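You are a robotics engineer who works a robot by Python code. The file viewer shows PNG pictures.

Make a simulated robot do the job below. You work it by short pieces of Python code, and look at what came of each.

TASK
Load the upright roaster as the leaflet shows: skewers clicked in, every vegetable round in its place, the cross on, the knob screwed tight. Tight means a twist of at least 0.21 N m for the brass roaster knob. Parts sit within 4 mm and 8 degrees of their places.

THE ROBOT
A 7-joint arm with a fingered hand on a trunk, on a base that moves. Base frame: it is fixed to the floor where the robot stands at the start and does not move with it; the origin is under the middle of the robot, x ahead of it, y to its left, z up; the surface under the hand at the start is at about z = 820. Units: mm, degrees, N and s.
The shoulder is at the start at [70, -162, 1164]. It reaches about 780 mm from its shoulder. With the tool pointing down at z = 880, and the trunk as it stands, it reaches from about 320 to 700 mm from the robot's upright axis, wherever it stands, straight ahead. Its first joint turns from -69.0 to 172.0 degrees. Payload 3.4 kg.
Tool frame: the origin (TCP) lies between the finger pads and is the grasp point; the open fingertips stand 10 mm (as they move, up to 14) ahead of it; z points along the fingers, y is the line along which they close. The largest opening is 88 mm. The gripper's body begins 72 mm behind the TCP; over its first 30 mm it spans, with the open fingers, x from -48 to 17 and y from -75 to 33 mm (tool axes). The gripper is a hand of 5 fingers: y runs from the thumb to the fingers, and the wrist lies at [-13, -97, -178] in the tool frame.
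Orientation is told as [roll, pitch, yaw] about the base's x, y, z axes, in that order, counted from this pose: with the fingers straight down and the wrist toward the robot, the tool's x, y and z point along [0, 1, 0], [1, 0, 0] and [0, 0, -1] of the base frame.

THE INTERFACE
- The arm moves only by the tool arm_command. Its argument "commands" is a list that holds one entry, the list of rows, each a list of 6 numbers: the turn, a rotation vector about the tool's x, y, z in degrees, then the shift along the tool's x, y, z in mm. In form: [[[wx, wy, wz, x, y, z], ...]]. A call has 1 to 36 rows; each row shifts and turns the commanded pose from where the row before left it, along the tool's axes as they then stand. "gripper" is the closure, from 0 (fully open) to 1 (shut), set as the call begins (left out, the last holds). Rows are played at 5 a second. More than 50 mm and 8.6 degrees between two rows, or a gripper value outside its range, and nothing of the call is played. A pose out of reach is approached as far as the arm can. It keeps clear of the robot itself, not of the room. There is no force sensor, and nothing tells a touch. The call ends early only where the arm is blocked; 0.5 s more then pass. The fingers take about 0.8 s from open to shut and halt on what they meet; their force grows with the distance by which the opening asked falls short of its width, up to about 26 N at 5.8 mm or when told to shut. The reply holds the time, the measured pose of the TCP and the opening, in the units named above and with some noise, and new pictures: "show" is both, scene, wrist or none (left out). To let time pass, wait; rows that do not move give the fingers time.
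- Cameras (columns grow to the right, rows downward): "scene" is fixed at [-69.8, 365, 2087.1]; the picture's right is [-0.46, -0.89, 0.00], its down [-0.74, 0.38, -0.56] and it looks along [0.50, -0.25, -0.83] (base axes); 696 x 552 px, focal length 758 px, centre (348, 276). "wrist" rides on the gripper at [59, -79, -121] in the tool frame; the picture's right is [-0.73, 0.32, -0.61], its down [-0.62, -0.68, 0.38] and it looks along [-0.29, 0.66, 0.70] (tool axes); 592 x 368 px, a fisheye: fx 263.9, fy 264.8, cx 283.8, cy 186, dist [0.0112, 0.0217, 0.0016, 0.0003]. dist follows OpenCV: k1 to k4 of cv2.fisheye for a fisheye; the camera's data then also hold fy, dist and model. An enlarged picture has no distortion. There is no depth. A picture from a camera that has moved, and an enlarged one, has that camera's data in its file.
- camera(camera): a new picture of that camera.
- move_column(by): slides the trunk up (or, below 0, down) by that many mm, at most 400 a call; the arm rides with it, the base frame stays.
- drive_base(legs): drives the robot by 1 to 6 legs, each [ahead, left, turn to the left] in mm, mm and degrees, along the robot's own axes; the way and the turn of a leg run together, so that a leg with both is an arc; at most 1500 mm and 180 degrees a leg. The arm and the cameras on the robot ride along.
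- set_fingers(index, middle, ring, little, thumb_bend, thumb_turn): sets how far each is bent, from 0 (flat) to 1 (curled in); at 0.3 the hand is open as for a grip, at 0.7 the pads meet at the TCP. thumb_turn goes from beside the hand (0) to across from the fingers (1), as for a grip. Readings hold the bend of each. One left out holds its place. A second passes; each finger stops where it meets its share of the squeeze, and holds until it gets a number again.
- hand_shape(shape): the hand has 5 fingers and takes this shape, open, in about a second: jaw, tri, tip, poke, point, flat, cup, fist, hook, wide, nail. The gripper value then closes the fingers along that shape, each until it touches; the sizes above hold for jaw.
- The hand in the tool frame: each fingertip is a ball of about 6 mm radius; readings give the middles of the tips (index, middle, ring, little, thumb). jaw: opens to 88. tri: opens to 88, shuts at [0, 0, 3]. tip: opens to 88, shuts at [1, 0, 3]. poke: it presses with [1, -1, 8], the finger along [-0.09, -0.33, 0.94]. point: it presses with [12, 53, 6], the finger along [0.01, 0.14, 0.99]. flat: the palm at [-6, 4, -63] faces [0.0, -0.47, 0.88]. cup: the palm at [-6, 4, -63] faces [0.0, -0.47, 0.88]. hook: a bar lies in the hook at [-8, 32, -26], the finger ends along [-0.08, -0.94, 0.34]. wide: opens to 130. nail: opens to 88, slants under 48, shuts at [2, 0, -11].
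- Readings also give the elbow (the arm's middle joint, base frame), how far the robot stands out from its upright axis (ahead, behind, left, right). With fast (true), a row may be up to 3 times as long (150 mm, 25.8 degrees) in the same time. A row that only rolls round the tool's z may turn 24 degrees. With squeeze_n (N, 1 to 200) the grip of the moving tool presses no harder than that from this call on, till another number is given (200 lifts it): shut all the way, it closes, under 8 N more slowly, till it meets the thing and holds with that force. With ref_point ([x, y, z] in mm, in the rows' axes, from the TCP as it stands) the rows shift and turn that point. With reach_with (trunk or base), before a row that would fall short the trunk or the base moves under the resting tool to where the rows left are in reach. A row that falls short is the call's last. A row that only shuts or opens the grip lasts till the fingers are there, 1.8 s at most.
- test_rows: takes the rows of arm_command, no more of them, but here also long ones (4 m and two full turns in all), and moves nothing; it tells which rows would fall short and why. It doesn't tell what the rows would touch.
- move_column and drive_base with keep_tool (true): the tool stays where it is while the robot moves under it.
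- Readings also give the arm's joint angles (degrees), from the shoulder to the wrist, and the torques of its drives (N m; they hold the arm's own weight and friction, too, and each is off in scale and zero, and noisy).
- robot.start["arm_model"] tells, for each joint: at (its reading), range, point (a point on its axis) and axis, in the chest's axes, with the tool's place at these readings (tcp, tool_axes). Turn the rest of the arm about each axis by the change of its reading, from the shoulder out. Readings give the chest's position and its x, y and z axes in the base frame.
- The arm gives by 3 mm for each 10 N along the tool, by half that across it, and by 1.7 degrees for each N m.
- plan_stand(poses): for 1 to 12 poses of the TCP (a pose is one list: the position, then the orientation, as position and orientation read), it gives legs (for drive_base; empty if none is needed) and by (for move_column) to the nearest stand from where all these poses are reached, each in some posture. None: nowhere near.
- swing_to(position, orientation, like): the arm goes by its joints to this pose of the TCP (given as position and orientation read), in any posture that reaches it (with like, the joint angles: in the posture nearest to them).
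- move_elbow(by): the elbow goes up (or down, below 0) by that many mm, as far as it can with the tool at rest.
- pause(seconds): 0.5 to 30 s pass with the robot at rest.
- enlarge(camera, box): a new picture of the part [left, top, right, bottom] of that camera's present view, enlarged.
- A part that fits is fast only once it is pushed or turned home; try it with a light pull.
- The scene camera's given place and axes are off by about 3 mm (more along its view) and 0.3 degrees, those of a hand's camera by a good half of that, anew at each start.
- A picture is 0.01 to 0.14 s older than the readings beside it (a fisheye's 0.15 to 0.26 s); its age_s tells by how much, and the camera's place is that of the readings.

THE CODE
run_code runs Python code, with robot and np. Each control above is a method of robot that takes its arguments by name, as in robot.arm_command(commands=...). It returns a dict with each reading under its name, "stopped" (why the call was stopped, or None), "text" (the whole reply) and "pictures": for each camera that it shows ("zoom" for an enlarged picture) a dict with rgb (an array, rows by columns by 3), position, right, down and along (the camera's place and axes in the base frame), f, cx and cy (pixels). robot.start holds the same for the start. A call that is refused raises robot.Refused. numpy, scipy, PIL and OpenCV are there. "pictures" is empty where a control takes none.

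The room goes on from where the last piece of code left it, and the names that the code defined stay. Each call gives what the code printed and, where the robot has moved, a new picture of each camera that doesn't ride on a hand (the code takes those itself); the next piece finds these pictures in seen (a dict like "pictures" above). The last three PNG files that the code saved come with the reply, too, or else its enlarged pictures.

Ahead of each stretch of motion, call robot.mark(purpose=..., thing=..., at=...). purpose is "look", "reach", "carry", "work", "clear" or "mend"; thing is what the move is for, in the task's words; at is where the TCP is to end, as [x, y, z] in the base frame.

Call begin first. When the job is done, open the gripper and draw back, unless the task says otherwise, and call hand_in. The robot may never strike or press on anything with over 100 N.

Request:
begin()

```text
The code runs in /workdir/runs/start0.
time: 0.0
position: [472.5, -277.5, 1121.5]
orientation: [0.1, -0.2, 0.0]
grip_width: 87.5
shape: jaw
bend: [0.3, 0.3, 0.3, 0.3, 0.3, 0.97]
fingertips: [[5.5, 48.8, 1.6], [-9.6, 50.7, 2.8], [-23.3, 49.9, 0.3], [-35.3, 48.3, -15.4], [0.8, -50.6, 1.2]]
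joint angles: [-11.3, 134.6, 10.4, 114.7, 104.3, -38.4, 41.7]
joint torques: [6.92, 7.13, 4.03, -3.0, -0.15, 0.39, -0.01]
elbow: [138.6, -378.8, 1374.9]
trunk travel left (down, up): [-650.0, 290.0]
robot x, y, heading: [0.0, -0.7, 0.3]
stands out: [537.0, 261.0, 261.0, 456.0]
chest position: [1.0, -2.0, 1163.2]
chest axes: [[1.0, 0.0, -0.0003], [0.0, 1.0, 0.002], [0.0003, -0.002, 1.0]]
at 0 s; pictures: scene
```

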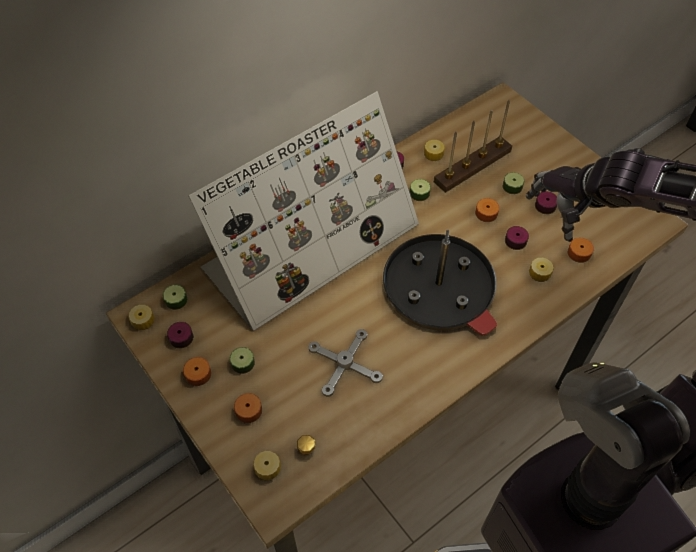

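```python
from PIL import Image
import json
print({k:(v if k!='pictures' else None) for k,v in robot.start.items()})
def zoom(box,name,cam='scene'):
    r=robot.enlarge(camera=cam,box=box)
    p=r['pictures']['zoom']
    Image.fromarray(p['rgb']).save(name)
    return p
p=zoom([185,85,425,335],'a.png')
print(p['rgb'].shape,{k:v for k,v in p.items() if k!='rgb'})
p=zoom([195,150,315,250],'b.png')
p=zoom([290,100,410,200],'c.png')
```

```text
{'stopped': None, 'text': 'time: 0.0\nposition: [472.5, -277.5, 1121.5]\norientation: [0.1, -0.2, 0.0]\ngrip_width: 87.5\nshape: jaw\nbend: [0.3, 0.3, 0.3, 0.3, 0.3, 0.97]\nfingertips: [[5.5, 48.8, 1.6], [-9.6, 50.7, 2.8], [-23.3, 49.9, 0.3], [-35.3, 48.3, -15.4], [0.8, -50.6, 1.2]]\njoint angles: [-11.3, 134.6, 10.4, 114.7, 104.3, -38.4, 41.7]\njoint torques: [6.92, 7.13, 4.03, -3.0, -0.15, 0.39, -0.01]\nelbow: [138.6, -378.8, 1374.9]\ntrunk travel left (down, up): [-650.0, 290.0]\nrobot x, y, heading: [0.0, -0.7, 0.3]\nstands out: [537.0, 261.0, 261.0, 456.0]\nchest position: [1.0, -2.0, 1163.2]\nchest axes: [[1.0, 0.0, -0.0003], [0.0, 1.0, 0.002], [0.0003, -0.002, 1.0]]', 'time': 0.0, 'position': [472.5, -277.5, 1121.5], 'orientation': [0.1, -0.2, 0.0], 'grip_width': 87.5, 'shape': 'jaw', 'bend': [0.3, 0.3, 0.3, 0.3, 0.3, 0.97], 'fingertips': [[5.5, 48.8, 1.6], [-9.6, 50.7, 2.8], [-23.3, 49.9, 0.3], [-35.3, 48.3, -15.4], [0.8, -50.6, 1.2]], 'joint angles': [-11.3, 134.6, 10.4, 114.7, 104.3, -38.4, 41.7], 'joint torques': [6.92, 7.13, 4.03, -3.0, -0.15, 0.39, -0.01], 'elbow': [138.6, -378.8, 1374.9], 'trunk travel left (down, up)': [-650.0, 290.0], 'robot x, y, heading': [0.0, -0.7, 0.3], 'stands out': [537.0, 261.0, 261.0, 456.0], 'chest position': [1.0, -2.0, 1163.2], 'chest axes': [[1.0, 0.0, -0.0003], [0.0, 1.0, 0.002], [0.0003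, -0.002, 1.0]], 'pictures': None, 'arm_model': {'at': [-11.26, 134.57, 10.4, 114.72, 104.26, -38.37, 41.74], 'range': [[-66.0, 170.0], [-23.0, 147.0], [-147.0, 147.0], [2.0, 144.0], [-164.0, 164.0], [-81.0, 81.0], [-172.0, 172.0]], 'point': [[69.6, -92.8, 0.2], [69.6, -159.4, 0.3], [82.3, -225.3, 64.3], [140.2, -375.4, 211.5], [225.8, -357.9, 199.5], [375.3, -284.7, 137.7], [408.4, -284.8, 93.8]], 'axis': [[0.0, -1.0, 0.002], [-0.9808, 0.0004, 0.195], [0.1369, -0.711, 0.6898], [-0.0403, 0.6917, 0.721], [0.8419, 0.4122, -0.3484], [0.5316, -0.745, 0.403], [0.602, -0.0023, -0.7985]], 'slides': [False, False, False, False, False, False, False], 'tcp': [472.2, -272.6, -40.1], 'tool_axes': [[0.0, 1.0, -0.0029], [1.0, 0.0, 0.0003], [0.0003, -0.0029, -1.0]]}}
(552, 696, 3) {'position': array([ -69.8,  365. , 2087.1]), 'right': array([-0.4568, -0.8896,  0.    ]), 'down': array([-0.7383,  0.3791, -0.5578]), 'along': array([ 0.4962, -0.2548, -0.83  ]), 'f': 1674.3, 'cx': 442.9, 'cy': 421.7, 'age_s': 0.023}
at 0 s; pictures: a.png, b.png, c.png
```

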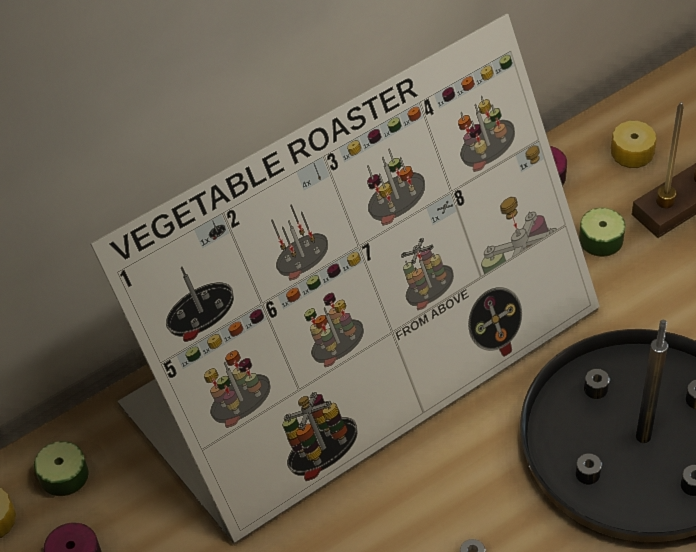

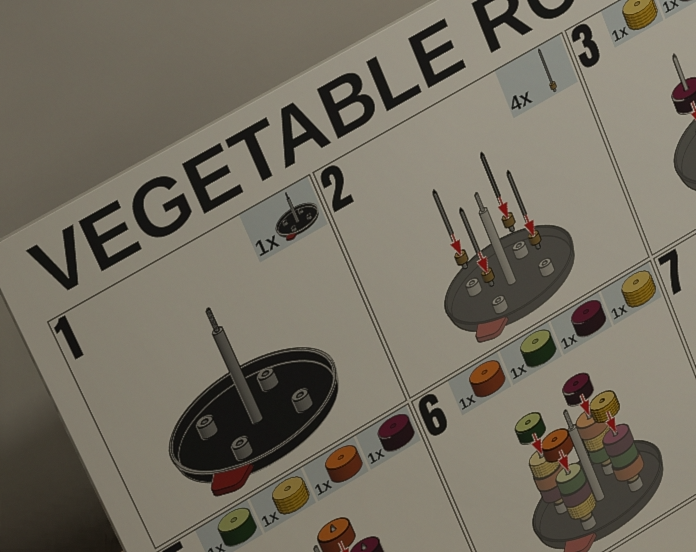

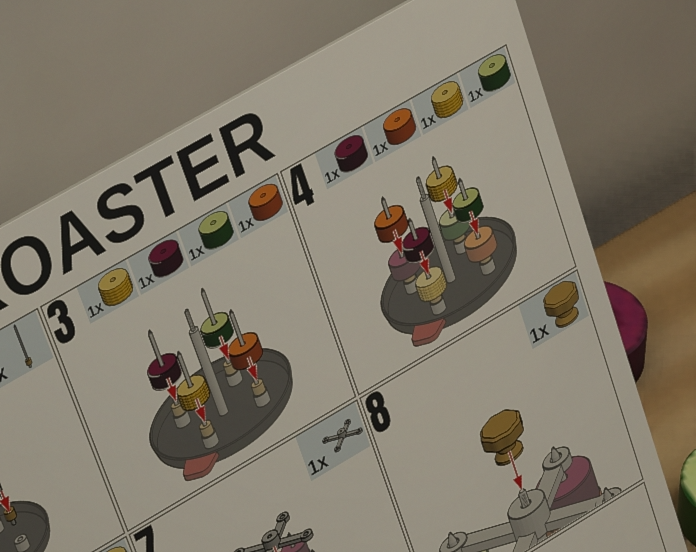

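```python
import cv2
# rectify the leaflet from zooms
def P(p):
    return dict(pos=np.array(p['position'],float),R=np.array([p['right'],p['down'],p['along']],float),f=p['f'],cx=p['cx'],cy=p['cy'])
def proj(p,X):
    c=P(p); v=(np.array(X,float)-c['pos'])@c['R'].T
    return np.stack([c['cx']+c['f']*v[...,0]/v[...,2],c['cy']+c['f']*v[...,1]/v[...,2]],-1)
def ray(p,uv):
    c=P(p); d=np.array([(uv[0]-c['cx'])/c['f'],(uv[1]-c['cy'])/c['f'],1.0])@c['R']
    return c['pos'],d/np.linalg.norm(d)
def hit(p,uv,z):
    o,d=ray(p,uv); return o+d*(z-o[2])/d[2]
def rot_save(p,name,ang=-26,sc=1.8):
    im=Image.fromarray(p['rgb']).resize((int(696*sc),int(552*sc)),Image.LANCZOS).rotate(ang,Image.BICUBIC)
    im.save(name)
p=zoom([290,125,370,195],'a.png');rot_save(p,'a.png')
p=zoom([330,110,410,180],'b.png');rot_save(p,'b.png')
p=zoom([215,215,295,285],'c.png');rot_save(p,'c.png')
```

```text
at 0 s; pictures: a.png, b.png, c.png
```

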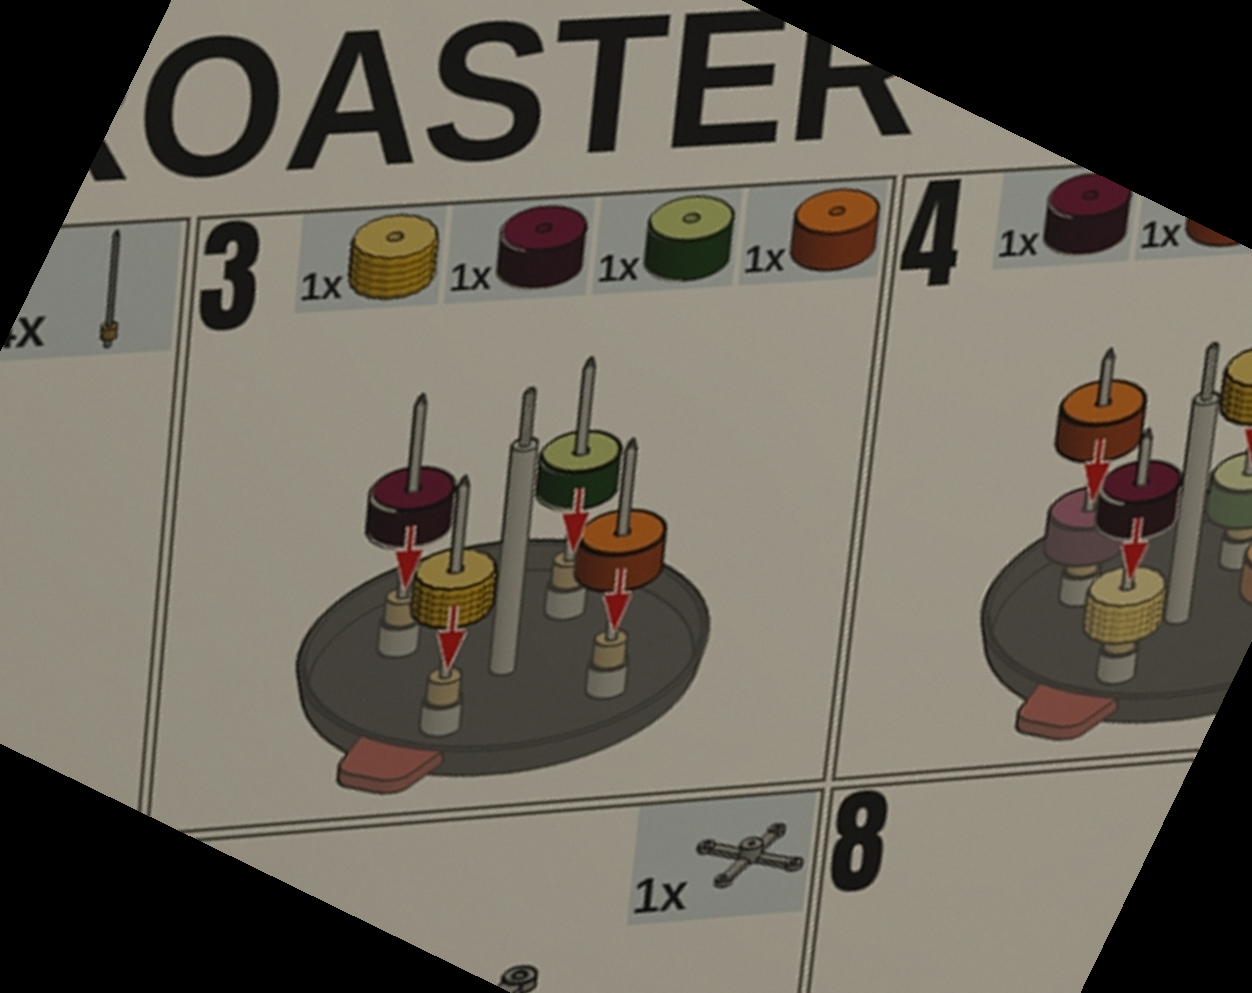

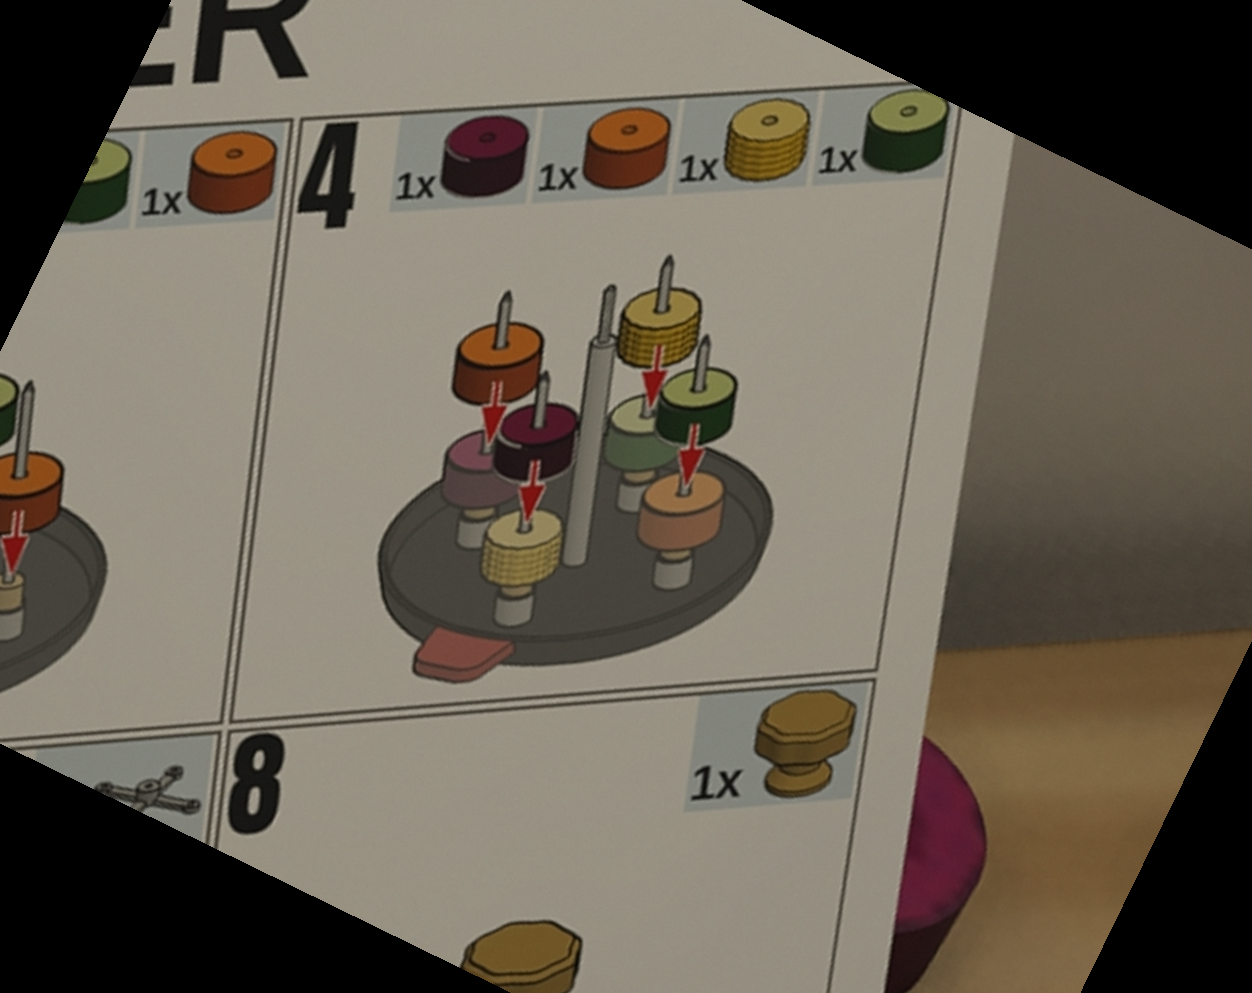

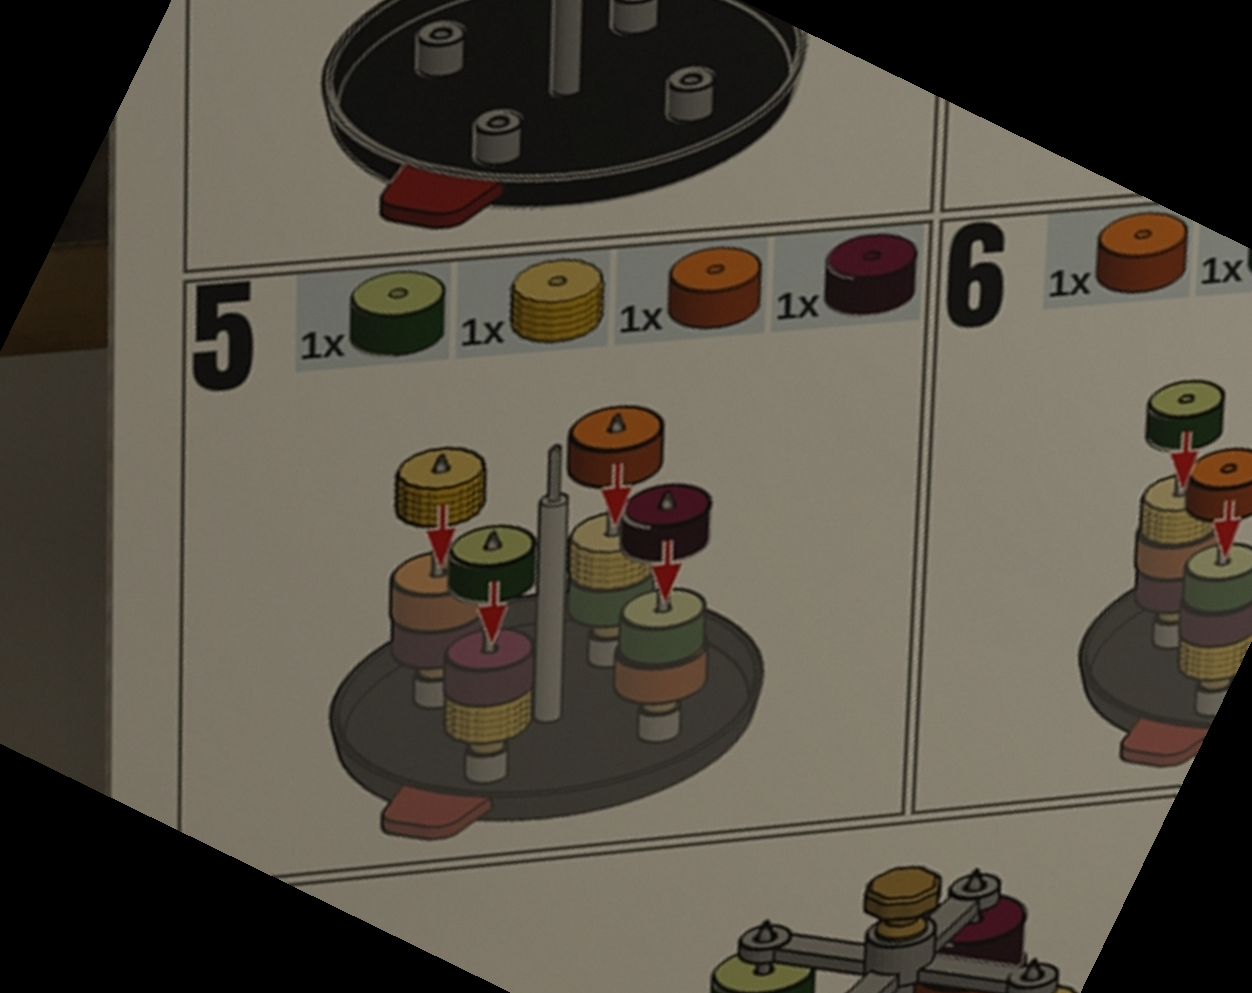

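```python
p=zoom([260,195,340,265],'a.png');rot_save(p,'a.png')
p=zoom([320,165,410,255],'b.png');rot_save(p,'b.png')
p=zoom([255,245,335,315],'c.png');rot_save(p,'c.png')
```

```text
at 0 s; pictures: a.png, b.png, c.png
```

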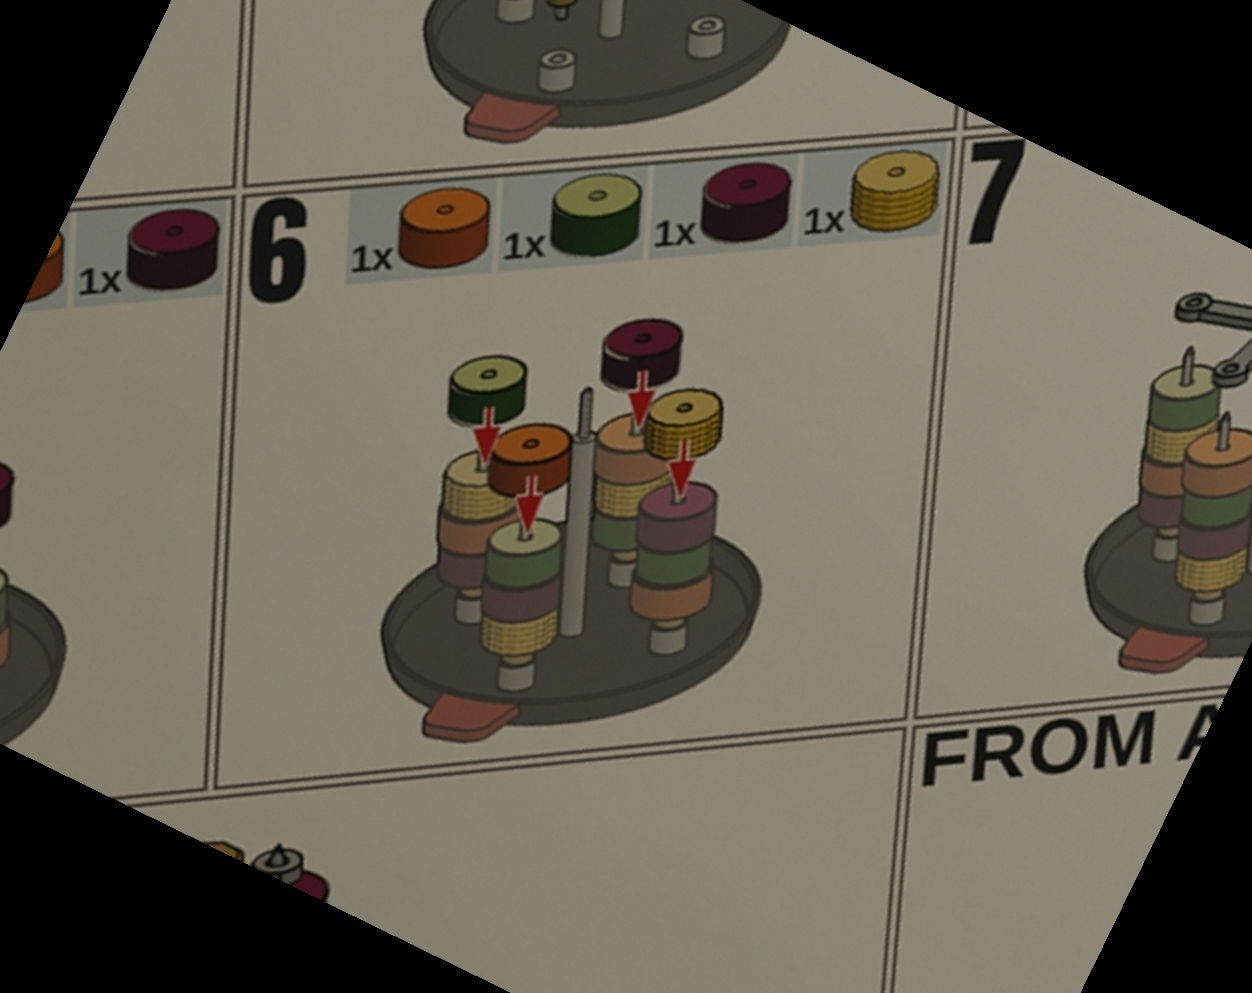

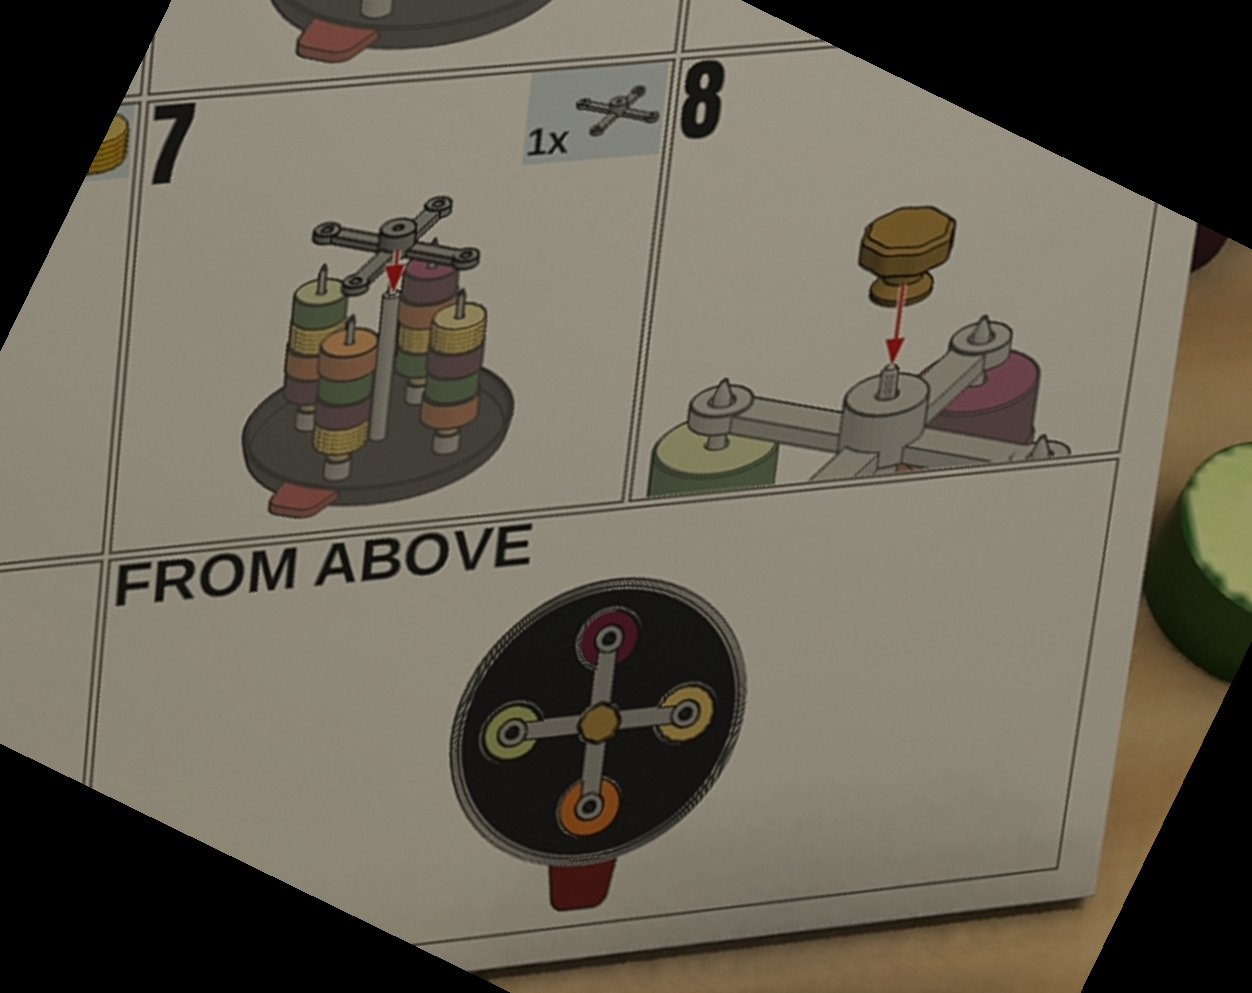

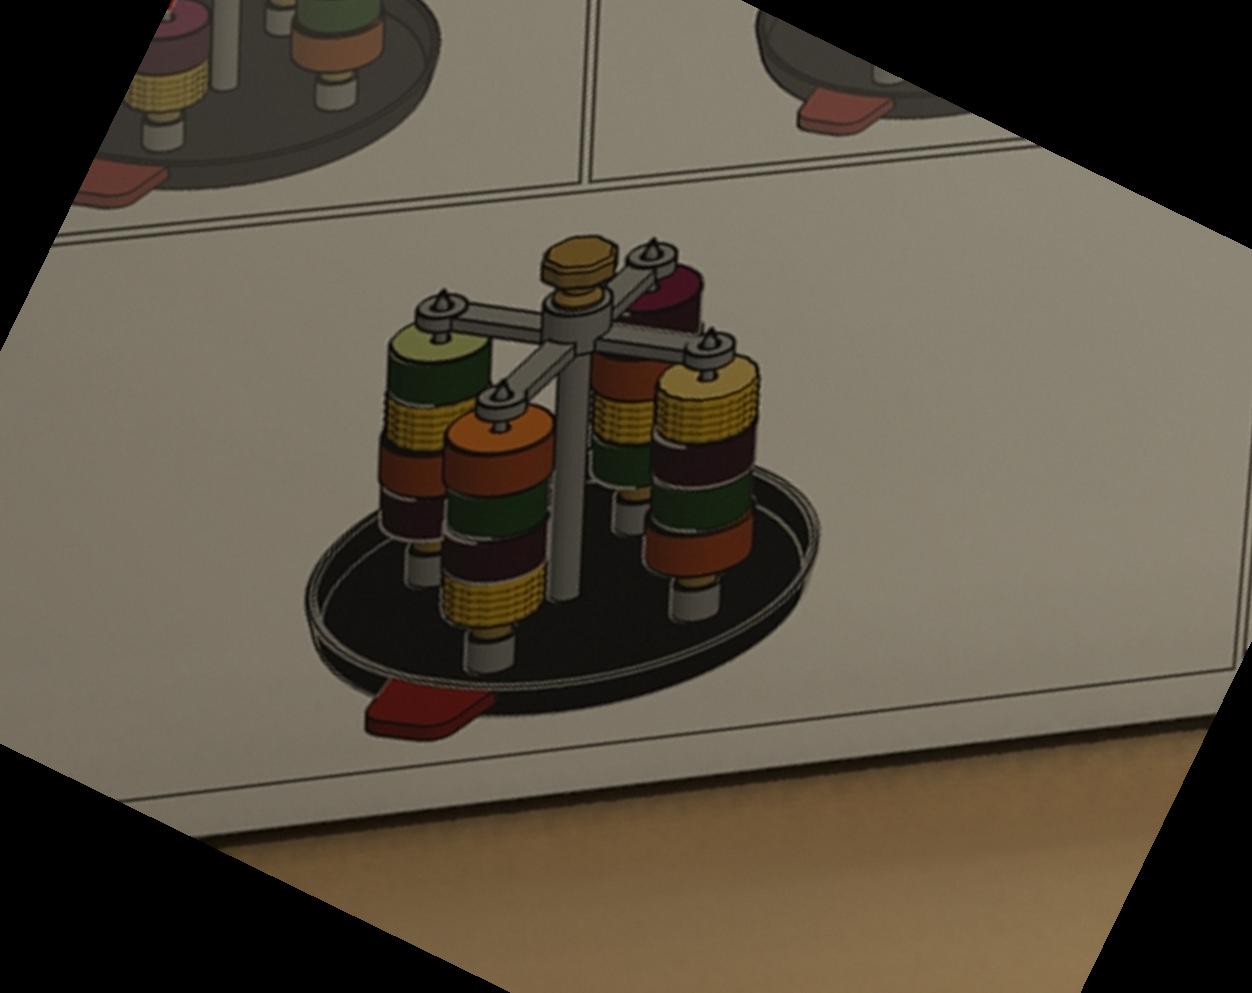

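```python
Z={}
Z['roaster']=zoom([370,220,510,340],'a.png')
Z['rack']=zoom([410,90,535,200],'b.png')
Z['cross']=zoom([290,315,400,405],'c.png')
```

```text
at 0 s; pictures: a.png, b.png, c.png
```

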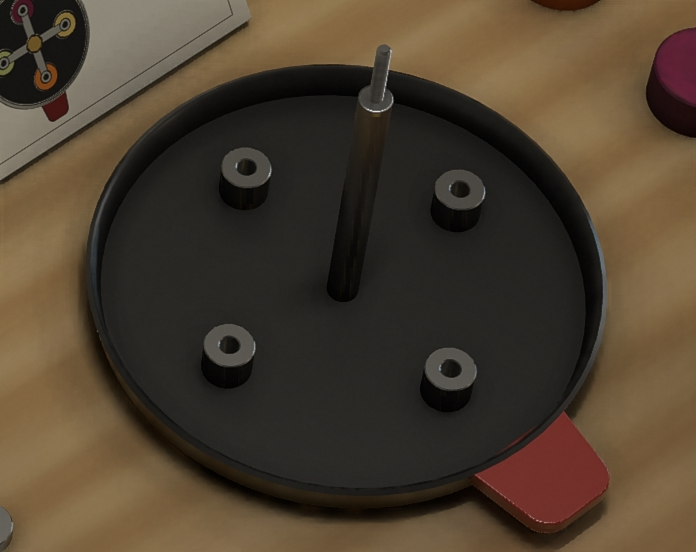

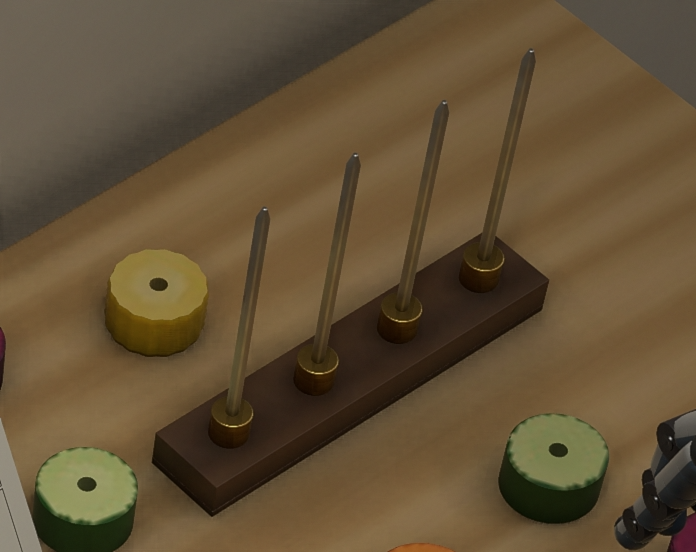

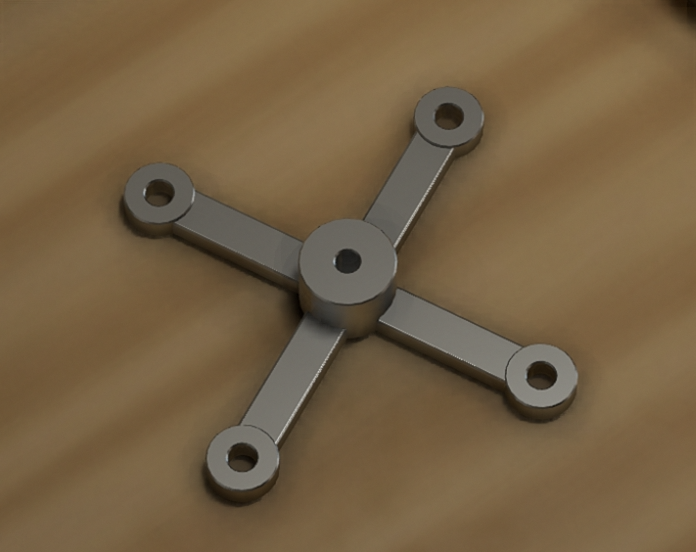

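```python
Z['left']=zoom([110,270,350,490],'a.png')
Z['right']=zoom([390,120,620,300],'b.png')
r=robot.camera(camera='wrist'); w=r['pictures']['wrist']; Image.fromarray(w['rgb']).resize((1184,736),Image.LANCZOS).save('c.png')
print({k:v for k,v in w.items() if k!='rgb'})
```

```text
{'position': array([ 394.4, -218.9, 1243.4]), 'right': array([ 0.3213, -0.7269,  0.6069]), 'down': array([-0.6821, -0.6222, -0.3842]), 'along': array([ 0.657 , -0.2905, -0.6957]), 'f': 263.9, 'cx': 283.8, 'cy': 186.0, 'fy': 264.8, 'dist': array([0.0112, 0.0217, 0.0016, 0.0003]), 'model': 'fisheye', 'age_s': 0.237}
at 0 s; pictures: a.png, b.png, c.png
```

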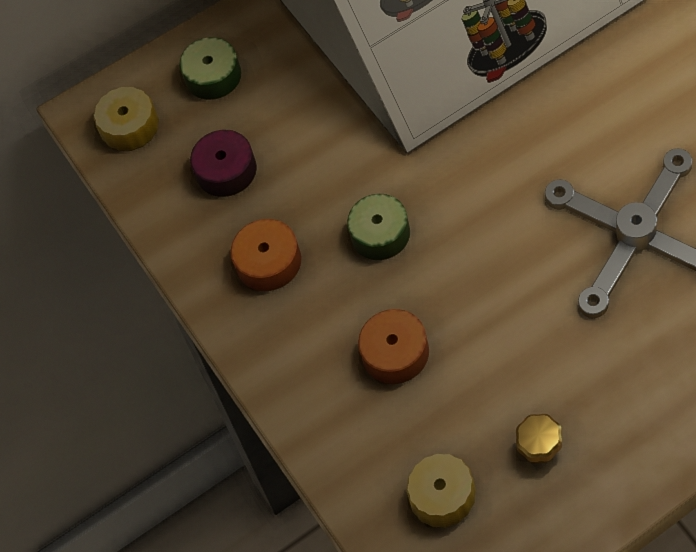

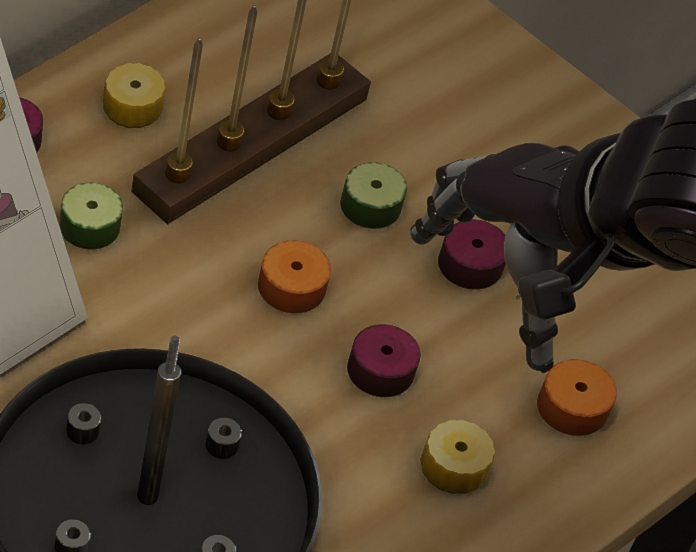

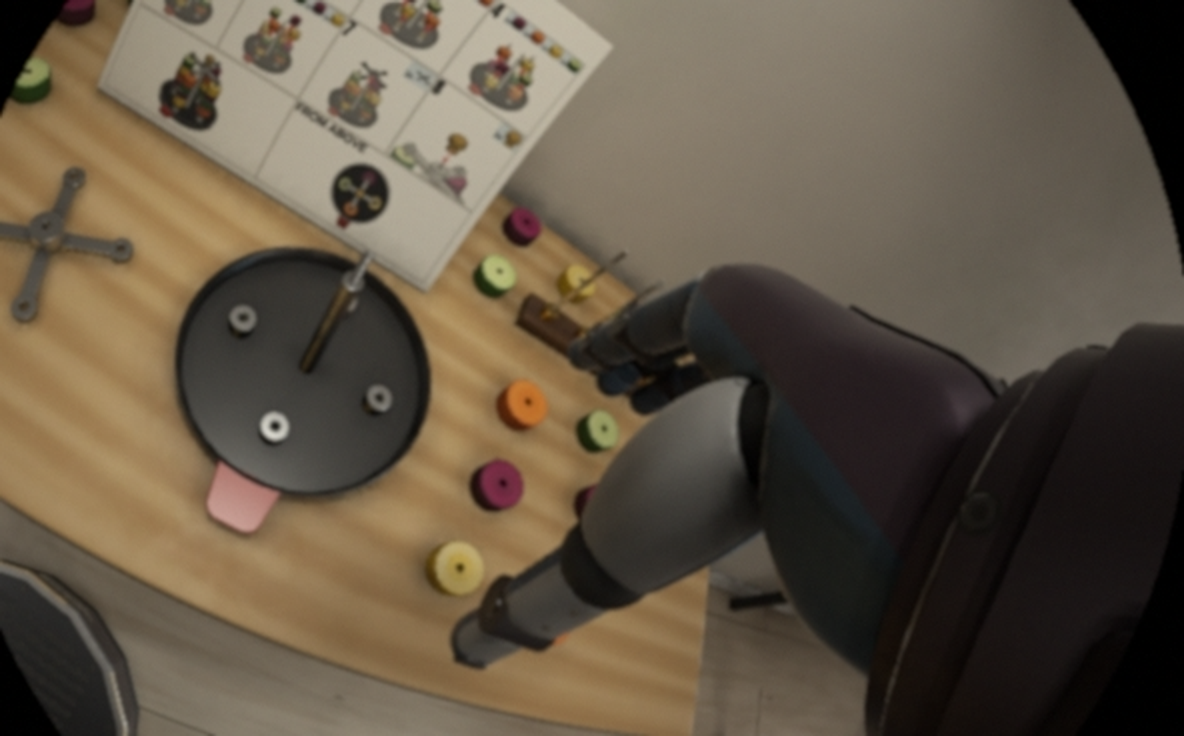

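```python
W0={}
W0['roaster']=zoom([80,110,225,275],'a.png','wrist')
W0['rack']=zoom([225,90,345,210],'b.png','wrist')
W0['r']=zoom([205,180,325,310],'c.png','wrist')
for k in W0: print(k,W0[k]['rgb'].shape,{a:b for a,b in W0[k].items() if a!='rgb'})
```

```text
roaster (592, 592, 3) {'position': array([ 394.4, -218.9, 1243.4]), 'right': array([ 0.3213, -0.7269,  0.6069]), 'down': array([-0.6821, -0.6222, -0.3842]), 'along': array([ 0.657 , -0.2905, -0.6957]), 'f': 740.5, 'cx': 748.5, 'cy': 270.8, 'age_s': 0.237}
rack (592, 592, 3) {'position': array([ 394.4, -218.9, 1243.4]), 'right': array([ 0.3213, -0.7269,  0.6069]), 'down': array([-0.6821, -0.6222, -0.3842]), 'along': array([ 0.657 , -0.2905, -0.6957]), 'f': 1225.7, 'cx': 289.8, 'cy': 475.4, 'age_s': 0.237}
r (592, 592, 3) {'position': array([ 394.4, -218.9, 1243.4]), 'right': array([ 0.3213, -0.7269,  0.6069]), 'down': array([-0.6821, -0.6222, -0.3842]), 'along': array([ 0.657 , -0.2905, -0.6957]), 'f': 1089.9, 'cx': 384.2, 'cy': 25.5, 'age_s': 0.237}
at 0 s; pictures: a.png, b.png, c.png
```

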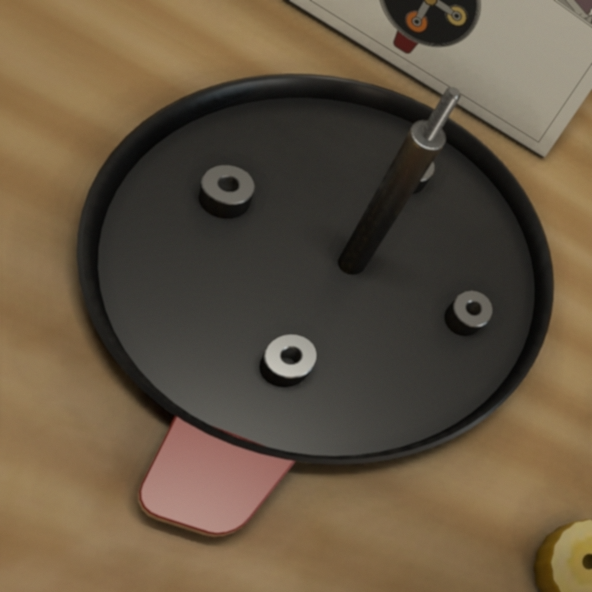

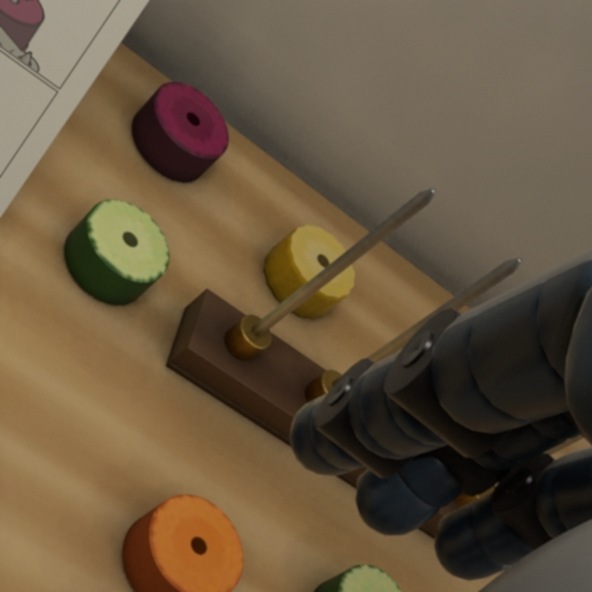

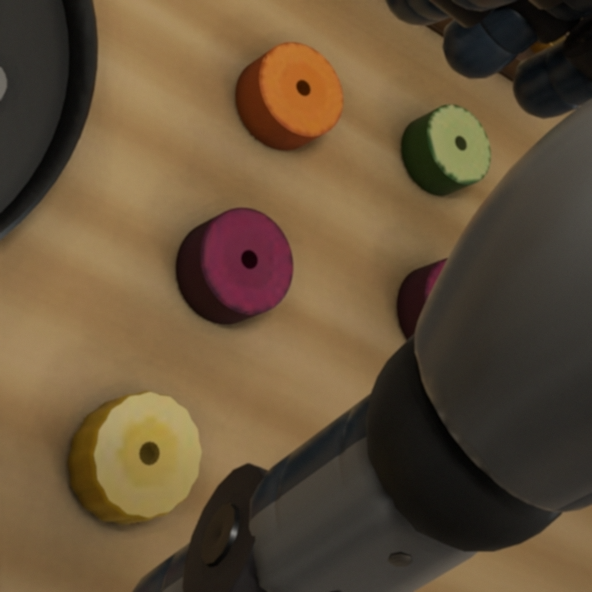

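```python
np.set_printoptions(precision=1,suppress=True,linewidth=150)
def tri(*obs):
    A=np.zeros((3,3));b=np.zeros(3);rs=[]
    for p,uv in obs:
        o,d=ray(p,uv);M=np.eye(3)-np.outer(d,d);A+=M;b+=M@o;rs.append((o,M))
    X=np.linalg.solve(A,b)
    return X,[float(np.round(np.linalg.norm(M@(X-o)),2)) for o,M in rs]
pairs={
'sockS':((Z['roaster'],(450.5,368)),(W0['roaster'],(291,355))),
'sockW':((Z['roaster'],(229.5,344.5)),(W0['roaster'],(228,184))),
'sockE':((Z['roaster'],(459.5,189)),(W0['roaster'],(473,308))),
'posttop':((Z['roaster'],(384.5,48)),(W0['roaster'],(453,92))),
'postsh':((Z['roaster'],(376,100)),(W0['roaster'],(428,135))),
'sk1tip':((Z['rack'],(265,208)),(W0['rack'],(433,191))),
'sk2tip':((Z['rack'],(356,154)),(W0['rack'],(520,260))),
'sk1col':((Z['rack'],(232,413)),(W0['rack'],(255,332))),
'Y':((Z['rack'],(158.5,284)),(W0['rack'],(323,260))),
'G':((Z['rack'],(87,484)),(W0['rack'],(130,239.5))),
'O':((Z['right'],(296.5,265.5)),(W0['r'],(303.5,87.5))),
'G2':((Z['right'],(376,184)),(W0['r'],(461,143))),
'P':((Z['right'],(387,350)),(W0['r'],(249.5,259.5))),
'Y2':((Z['right'],(461,446.5)),(W0['r'],(149.5,453))),
}
for k,v in pairs.items(): print(k,*tri(*v))
```

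```text
sockS [ 527.7 -188.3  842. ] [3.81, 3.81]
sockW [ 579.3 -111.   844.7] [3.89, 3.89]
sockE [ 603.2 -240.6  844.7] [3.94, 3.94]
posttop [ 589.3 -175.4 1000.7] [3.43, 3.43]
postsh [ 589.7 -175.5  966.9] [4.08, 4.08]
sk1tip [ 801.8 -327.8  985.9] [2.09, 2.09]
sk2tip [ 808.7 -374.8  987.9] [1.69, 1.69]
sk1col [ 801.4 -327.5  866.3] [3.25, 3.25]
Y [ 886.1 -342.9  857.8] [2.94, 2.94]
G [ 805.4 -259.1  853.2] [3.6, 3.6]
O [ 690.2 -353.7  858.6] [3.69, 3.69]
G2 [ 713.8 -432.8  875.4] [2.45, 2.45]
P [ 609.3 -373.8  845.6] [4.07, 4.07]
Y2 [ 530.8 -384.3  820. ] [2.83, 2.83]
at 0 s; pictures: none, as the robot has not moved
```

```python
S=robot.camera(camera='scene')['pictures']['scene']
for k,uv in dict(BL=(108,315),BR=(504,84),FR=(688,229),FL=(271,543),leafFL=(254,329),leafFR=(417,227),leafBL=(202,267)).items(): print(k,hit(S,uv,820))
# leaflet top: vertical plane midway
for z in (1000,1050,1080,1100): print(z,hit(S,(190,194),z),hit(S,(378,92),z))
rounds0={'Y1':('left',(123,110.5)),'G1':('left',(207.5,60)),'P1':('left',(220.5,155)),'O1':('left',(264,247)),'G2':('left',(377,219)),'O2':('left',(392,339.5)),'Y2':('left',(440,484)),
'Y3':('right',(135,84.5)),'G3':('right',(92,205)),'O3':('right',(296.5,265.5)),'G4':('right',(376,184)),'P3':('right',(478,243.5)),'P4':('right',(387,350)),'Y4':('right',(461,446.5)),'O4':('right',(581,386.5))}
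for k,(z,uv) in rounds0.items(): print(k,hit(Z[z],uv,844))
print('P2',hit(W0['rack'],(193.5,118.5),844), 'Y3',hit(W0['rack'],(323,260),844),'G3',hit(W0['rack'],(130,239.5),844))
print('knob',hit(Z['left'],(539,436),845))
for uv in [(347,260),(449,116),(159,192),(242,457),(542,375)]: print('cross',hit(Z['cross'],uv,828))
for uv in [(450.5,368),(229.5,344.5),(246,166),(459.5,189)]: print('sock',hit(Z['roaster'],uv,843))
for uv in [(232,413),(317,361),(401,310),(483,259)]: print('col',hit(Z['rack'],uv,856))
Z['knob']=zoom([280,420,335,465],'a.png')
Z['hand']=zoom([515,140,640,250],'b.png')
Z['robot']=zoom([430,330,696,552],'c.png')
```

```text
BL [819.7 433.3 820. ]
BR [1014.1 -617.   820. ]
FR [ 467.3 -713.7  820. ]
FL [279.1 326.7 820. ]
leafFL [661.1 192.9 820. ]
leafFR [ 731.9 -209.9  820. ]
leafBL [842.6 229.5 820. ]
1000 [ 878.2  209.  1000. ] [ 958.8 -232.8 1000. ]
1050 [ 834.6  216.2 1050. ] [ 911.5 -205.3 1050. ]
1080 [ 808.5  220.5 1080. ] [ 883.1 -188.8 1080. ]
1100 [ 791.   223.4 1100. ] [ 864.2 -177.8 1100. ]
Y1 [776.8 376.4 844. ]
G1 [790.6 303.5 844. ]
P1 [706.  323.8 844. ]
O1 [618.9 322.3 844. ]
G2 [602.5 240.2 844. ]
O2 [509.1 267.9 844. ]
Y2 [396.9 280.3 844. ]
Y3 [ 894.2 -347.2  844. ]
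G3 [ 808.1 -260.4  844. ]
O3 [ 695.5 -359.2  844. ]
G4 [ 732.5 -450.6  844. ]
P3 [ 654.1 -483.1  844. ]
P4 [ 605.5 -373.4  844. ]
Y4 [ 517.1 -371.6  844. ]
O4 [ 520.7 -471.7  844. ]
P2 [ 919.6 -251.9  844. ] Y3 [ 907.3 -350.   844. ] G3 [ 819.7 -262.2  844. ]
knob [396.8 206.3 845. ]
cross [522.9  67.3 828. ]
cross [553.1  16.3 828. ]
cross [570.1 108.  828. ]
cross [478.6 124.8 828. ]
cross [461.7  32.9 828. ]
sock [ 523.1 -188.1  843. ]
sock [ 575.8 -111.3  843. ]
sock [ 652.7 -164.   843. ]
sock [ 599.6 -240.5  843. ]
col [ 805.8 -330.1  856. ]
col [ 814.6 -378.6  856. ]
col [ 823.2 -427.3  856. ]
col [ 832.4 -476.2  856. ]
at 0 s; pictures: a.png, b.png, c.png
```

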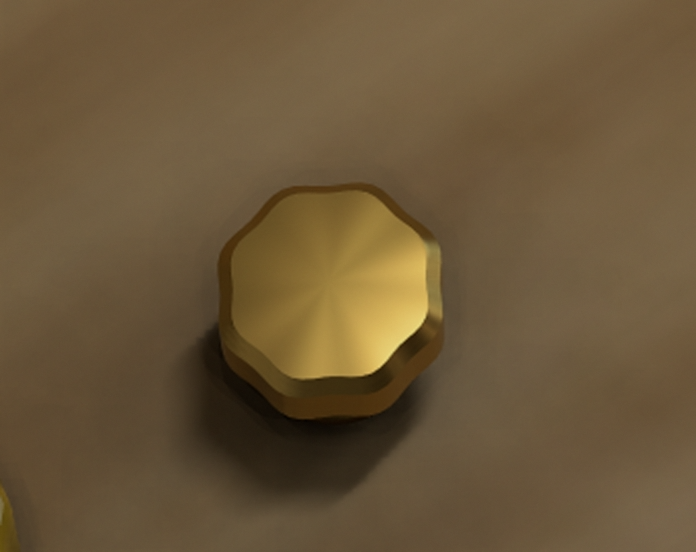

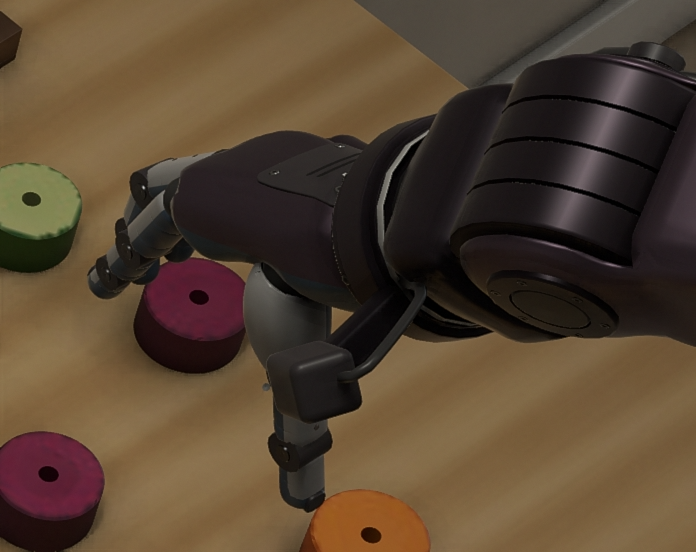

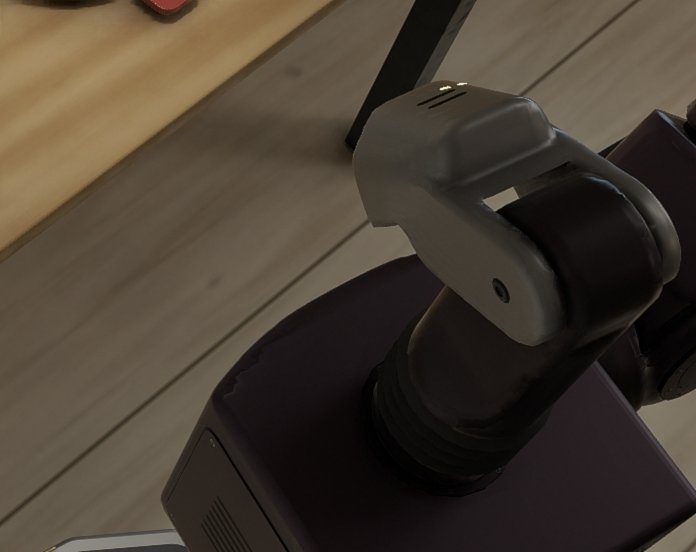

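```python
from scipy.spatial.transform import Rotation as Rot
from scipy.optimize import least_squares
AM=robot.start['arm_model']
q0=np.array(AM['at']);QR=np.array(AM['range']);PT=np.array(AM['point']);AX=np.array(AM['axis']);AX/=np.linalg.norm(AX,axis=1)[:,None]
def orth(M):
    u,s,vt=np.linalg.svd(M);return u@vt
T0R=orth(np.array(AM['tool_axes']).T);T0p=np.array(AM['tcp'])
def rodr(a,t):
    K=np.array([[0,-a[2],a[1]],[a[2],0,-a[0]],[-a[1],a[0],0]]);return np.eye(3)+np.sin(t)*K+(1-np.cos(t))*K@K
def fk(q):
    R=np.eye(3);t=np.zeros(3);pts=[];axs=[]
    for i in range(7):
        pts.append(R@PT[i]+t);axs.append(R@AX[i])
        Ri=rodr(AX[i],np.radians(q[i]-q0[i]));t=R@(PT[i]-Ri@PT[i])+t;R=R@Ri
    return R@T0p+t,R@T0R,np.array(pts),np.array(axs)
R00=np.array([[0,1,0],[1,0,0],[0,0,-1]],float).T
def ori2R(o): return Rot.from_euler('xyz',o,degrees=True).as_matrix()@R00
def R2ori(R): return Rot.from_matrix(R@R00.T).as_euler('xyz',degrees=True)
p,R,pts,axs=fk(np.zeros(7));print(p,R,pts,axs*100,sep='\n')
print(np.linalg.norm(PT[3]-PT[1]),np.linalg.norm(PT[5]-PT[3]))
for z in (1200,1250,1300): print(z,hit(Z['robot'],(215,400),z),hit(Z['robot'],(330,285),z),hit(Z['robot'],(415,257),z),hit(Z['robot'],(690,500),z))
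print('leg foot',hit(Z['robot'],(352,150),0), 'base',hit(Z['robot'],(100,535),300),hit(Z['robot'],(100,535),200))
p=zoom([0,250,130,368],'a.png','wrist')
p=zoom([400,470,560,552],'b.png')
print(robot.plan_stand(poses=[[907,-249,835,0,0,10],[832,-476,965,0,0,0],[523,-188,900,0,0,0]])['text'])
```

```text
[  40.3 -148.4 -769.9]
[[-0.   0.8 -0.6]
 [ 1.  -0.  -0. ]
 [-0.  -0.6 -0.8]]
[[  69.6  -92.8    0.2]
 [  69.6 -159.4    0.3]
 [  69.6 -159.6  -92.4]
 [  98.3 -160.  -308.6]
 [  69.8 -160.2 -392.1]
 [  69.9 -160.6 -569.6]
 [  69.9 -160.7 -624.6]]
[[   0.  -100.     0.2]
 [-100.     0.    -0. ]
 [   0.    -0.2 -100. ]
 [   0.  -100.     0.2]
 [   0.    -0.2 -100. ]
 [   0.  -100.     0.2]
 [   0.    -0.2 -100. ]]
310.23507216302926 262.5736848962592
1200 [ 104.3   69.9 1200. ] [ 126.4  -12.6 1200. ] [ 119.1  -58.8 1200. ] [ -35.2  -99.4 1200. ]
1250 [  94.5   86.5 1250. ] [ 115.4    8.7 1250. ] [ 108.5  -34.9 1250. ] [ -37.2  -73.2 1250. ]
1300 [  84.6  103.2 1300. ] [ 104.3   30.  1300. ] [  97.8  -11.  1300. ] [ -39.1  -47.  1300. ]
leg foot [ 520.6 -647.8    0. ] base [223.8 -64.9 300. ] [240.2 -88.9 200. ]
legs: [[300.0, -375.0, 0.0], [0.0, 0.0, 30.0]]
by: -100.0
at 0 s; pictures: scene, a.png, b.png
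```

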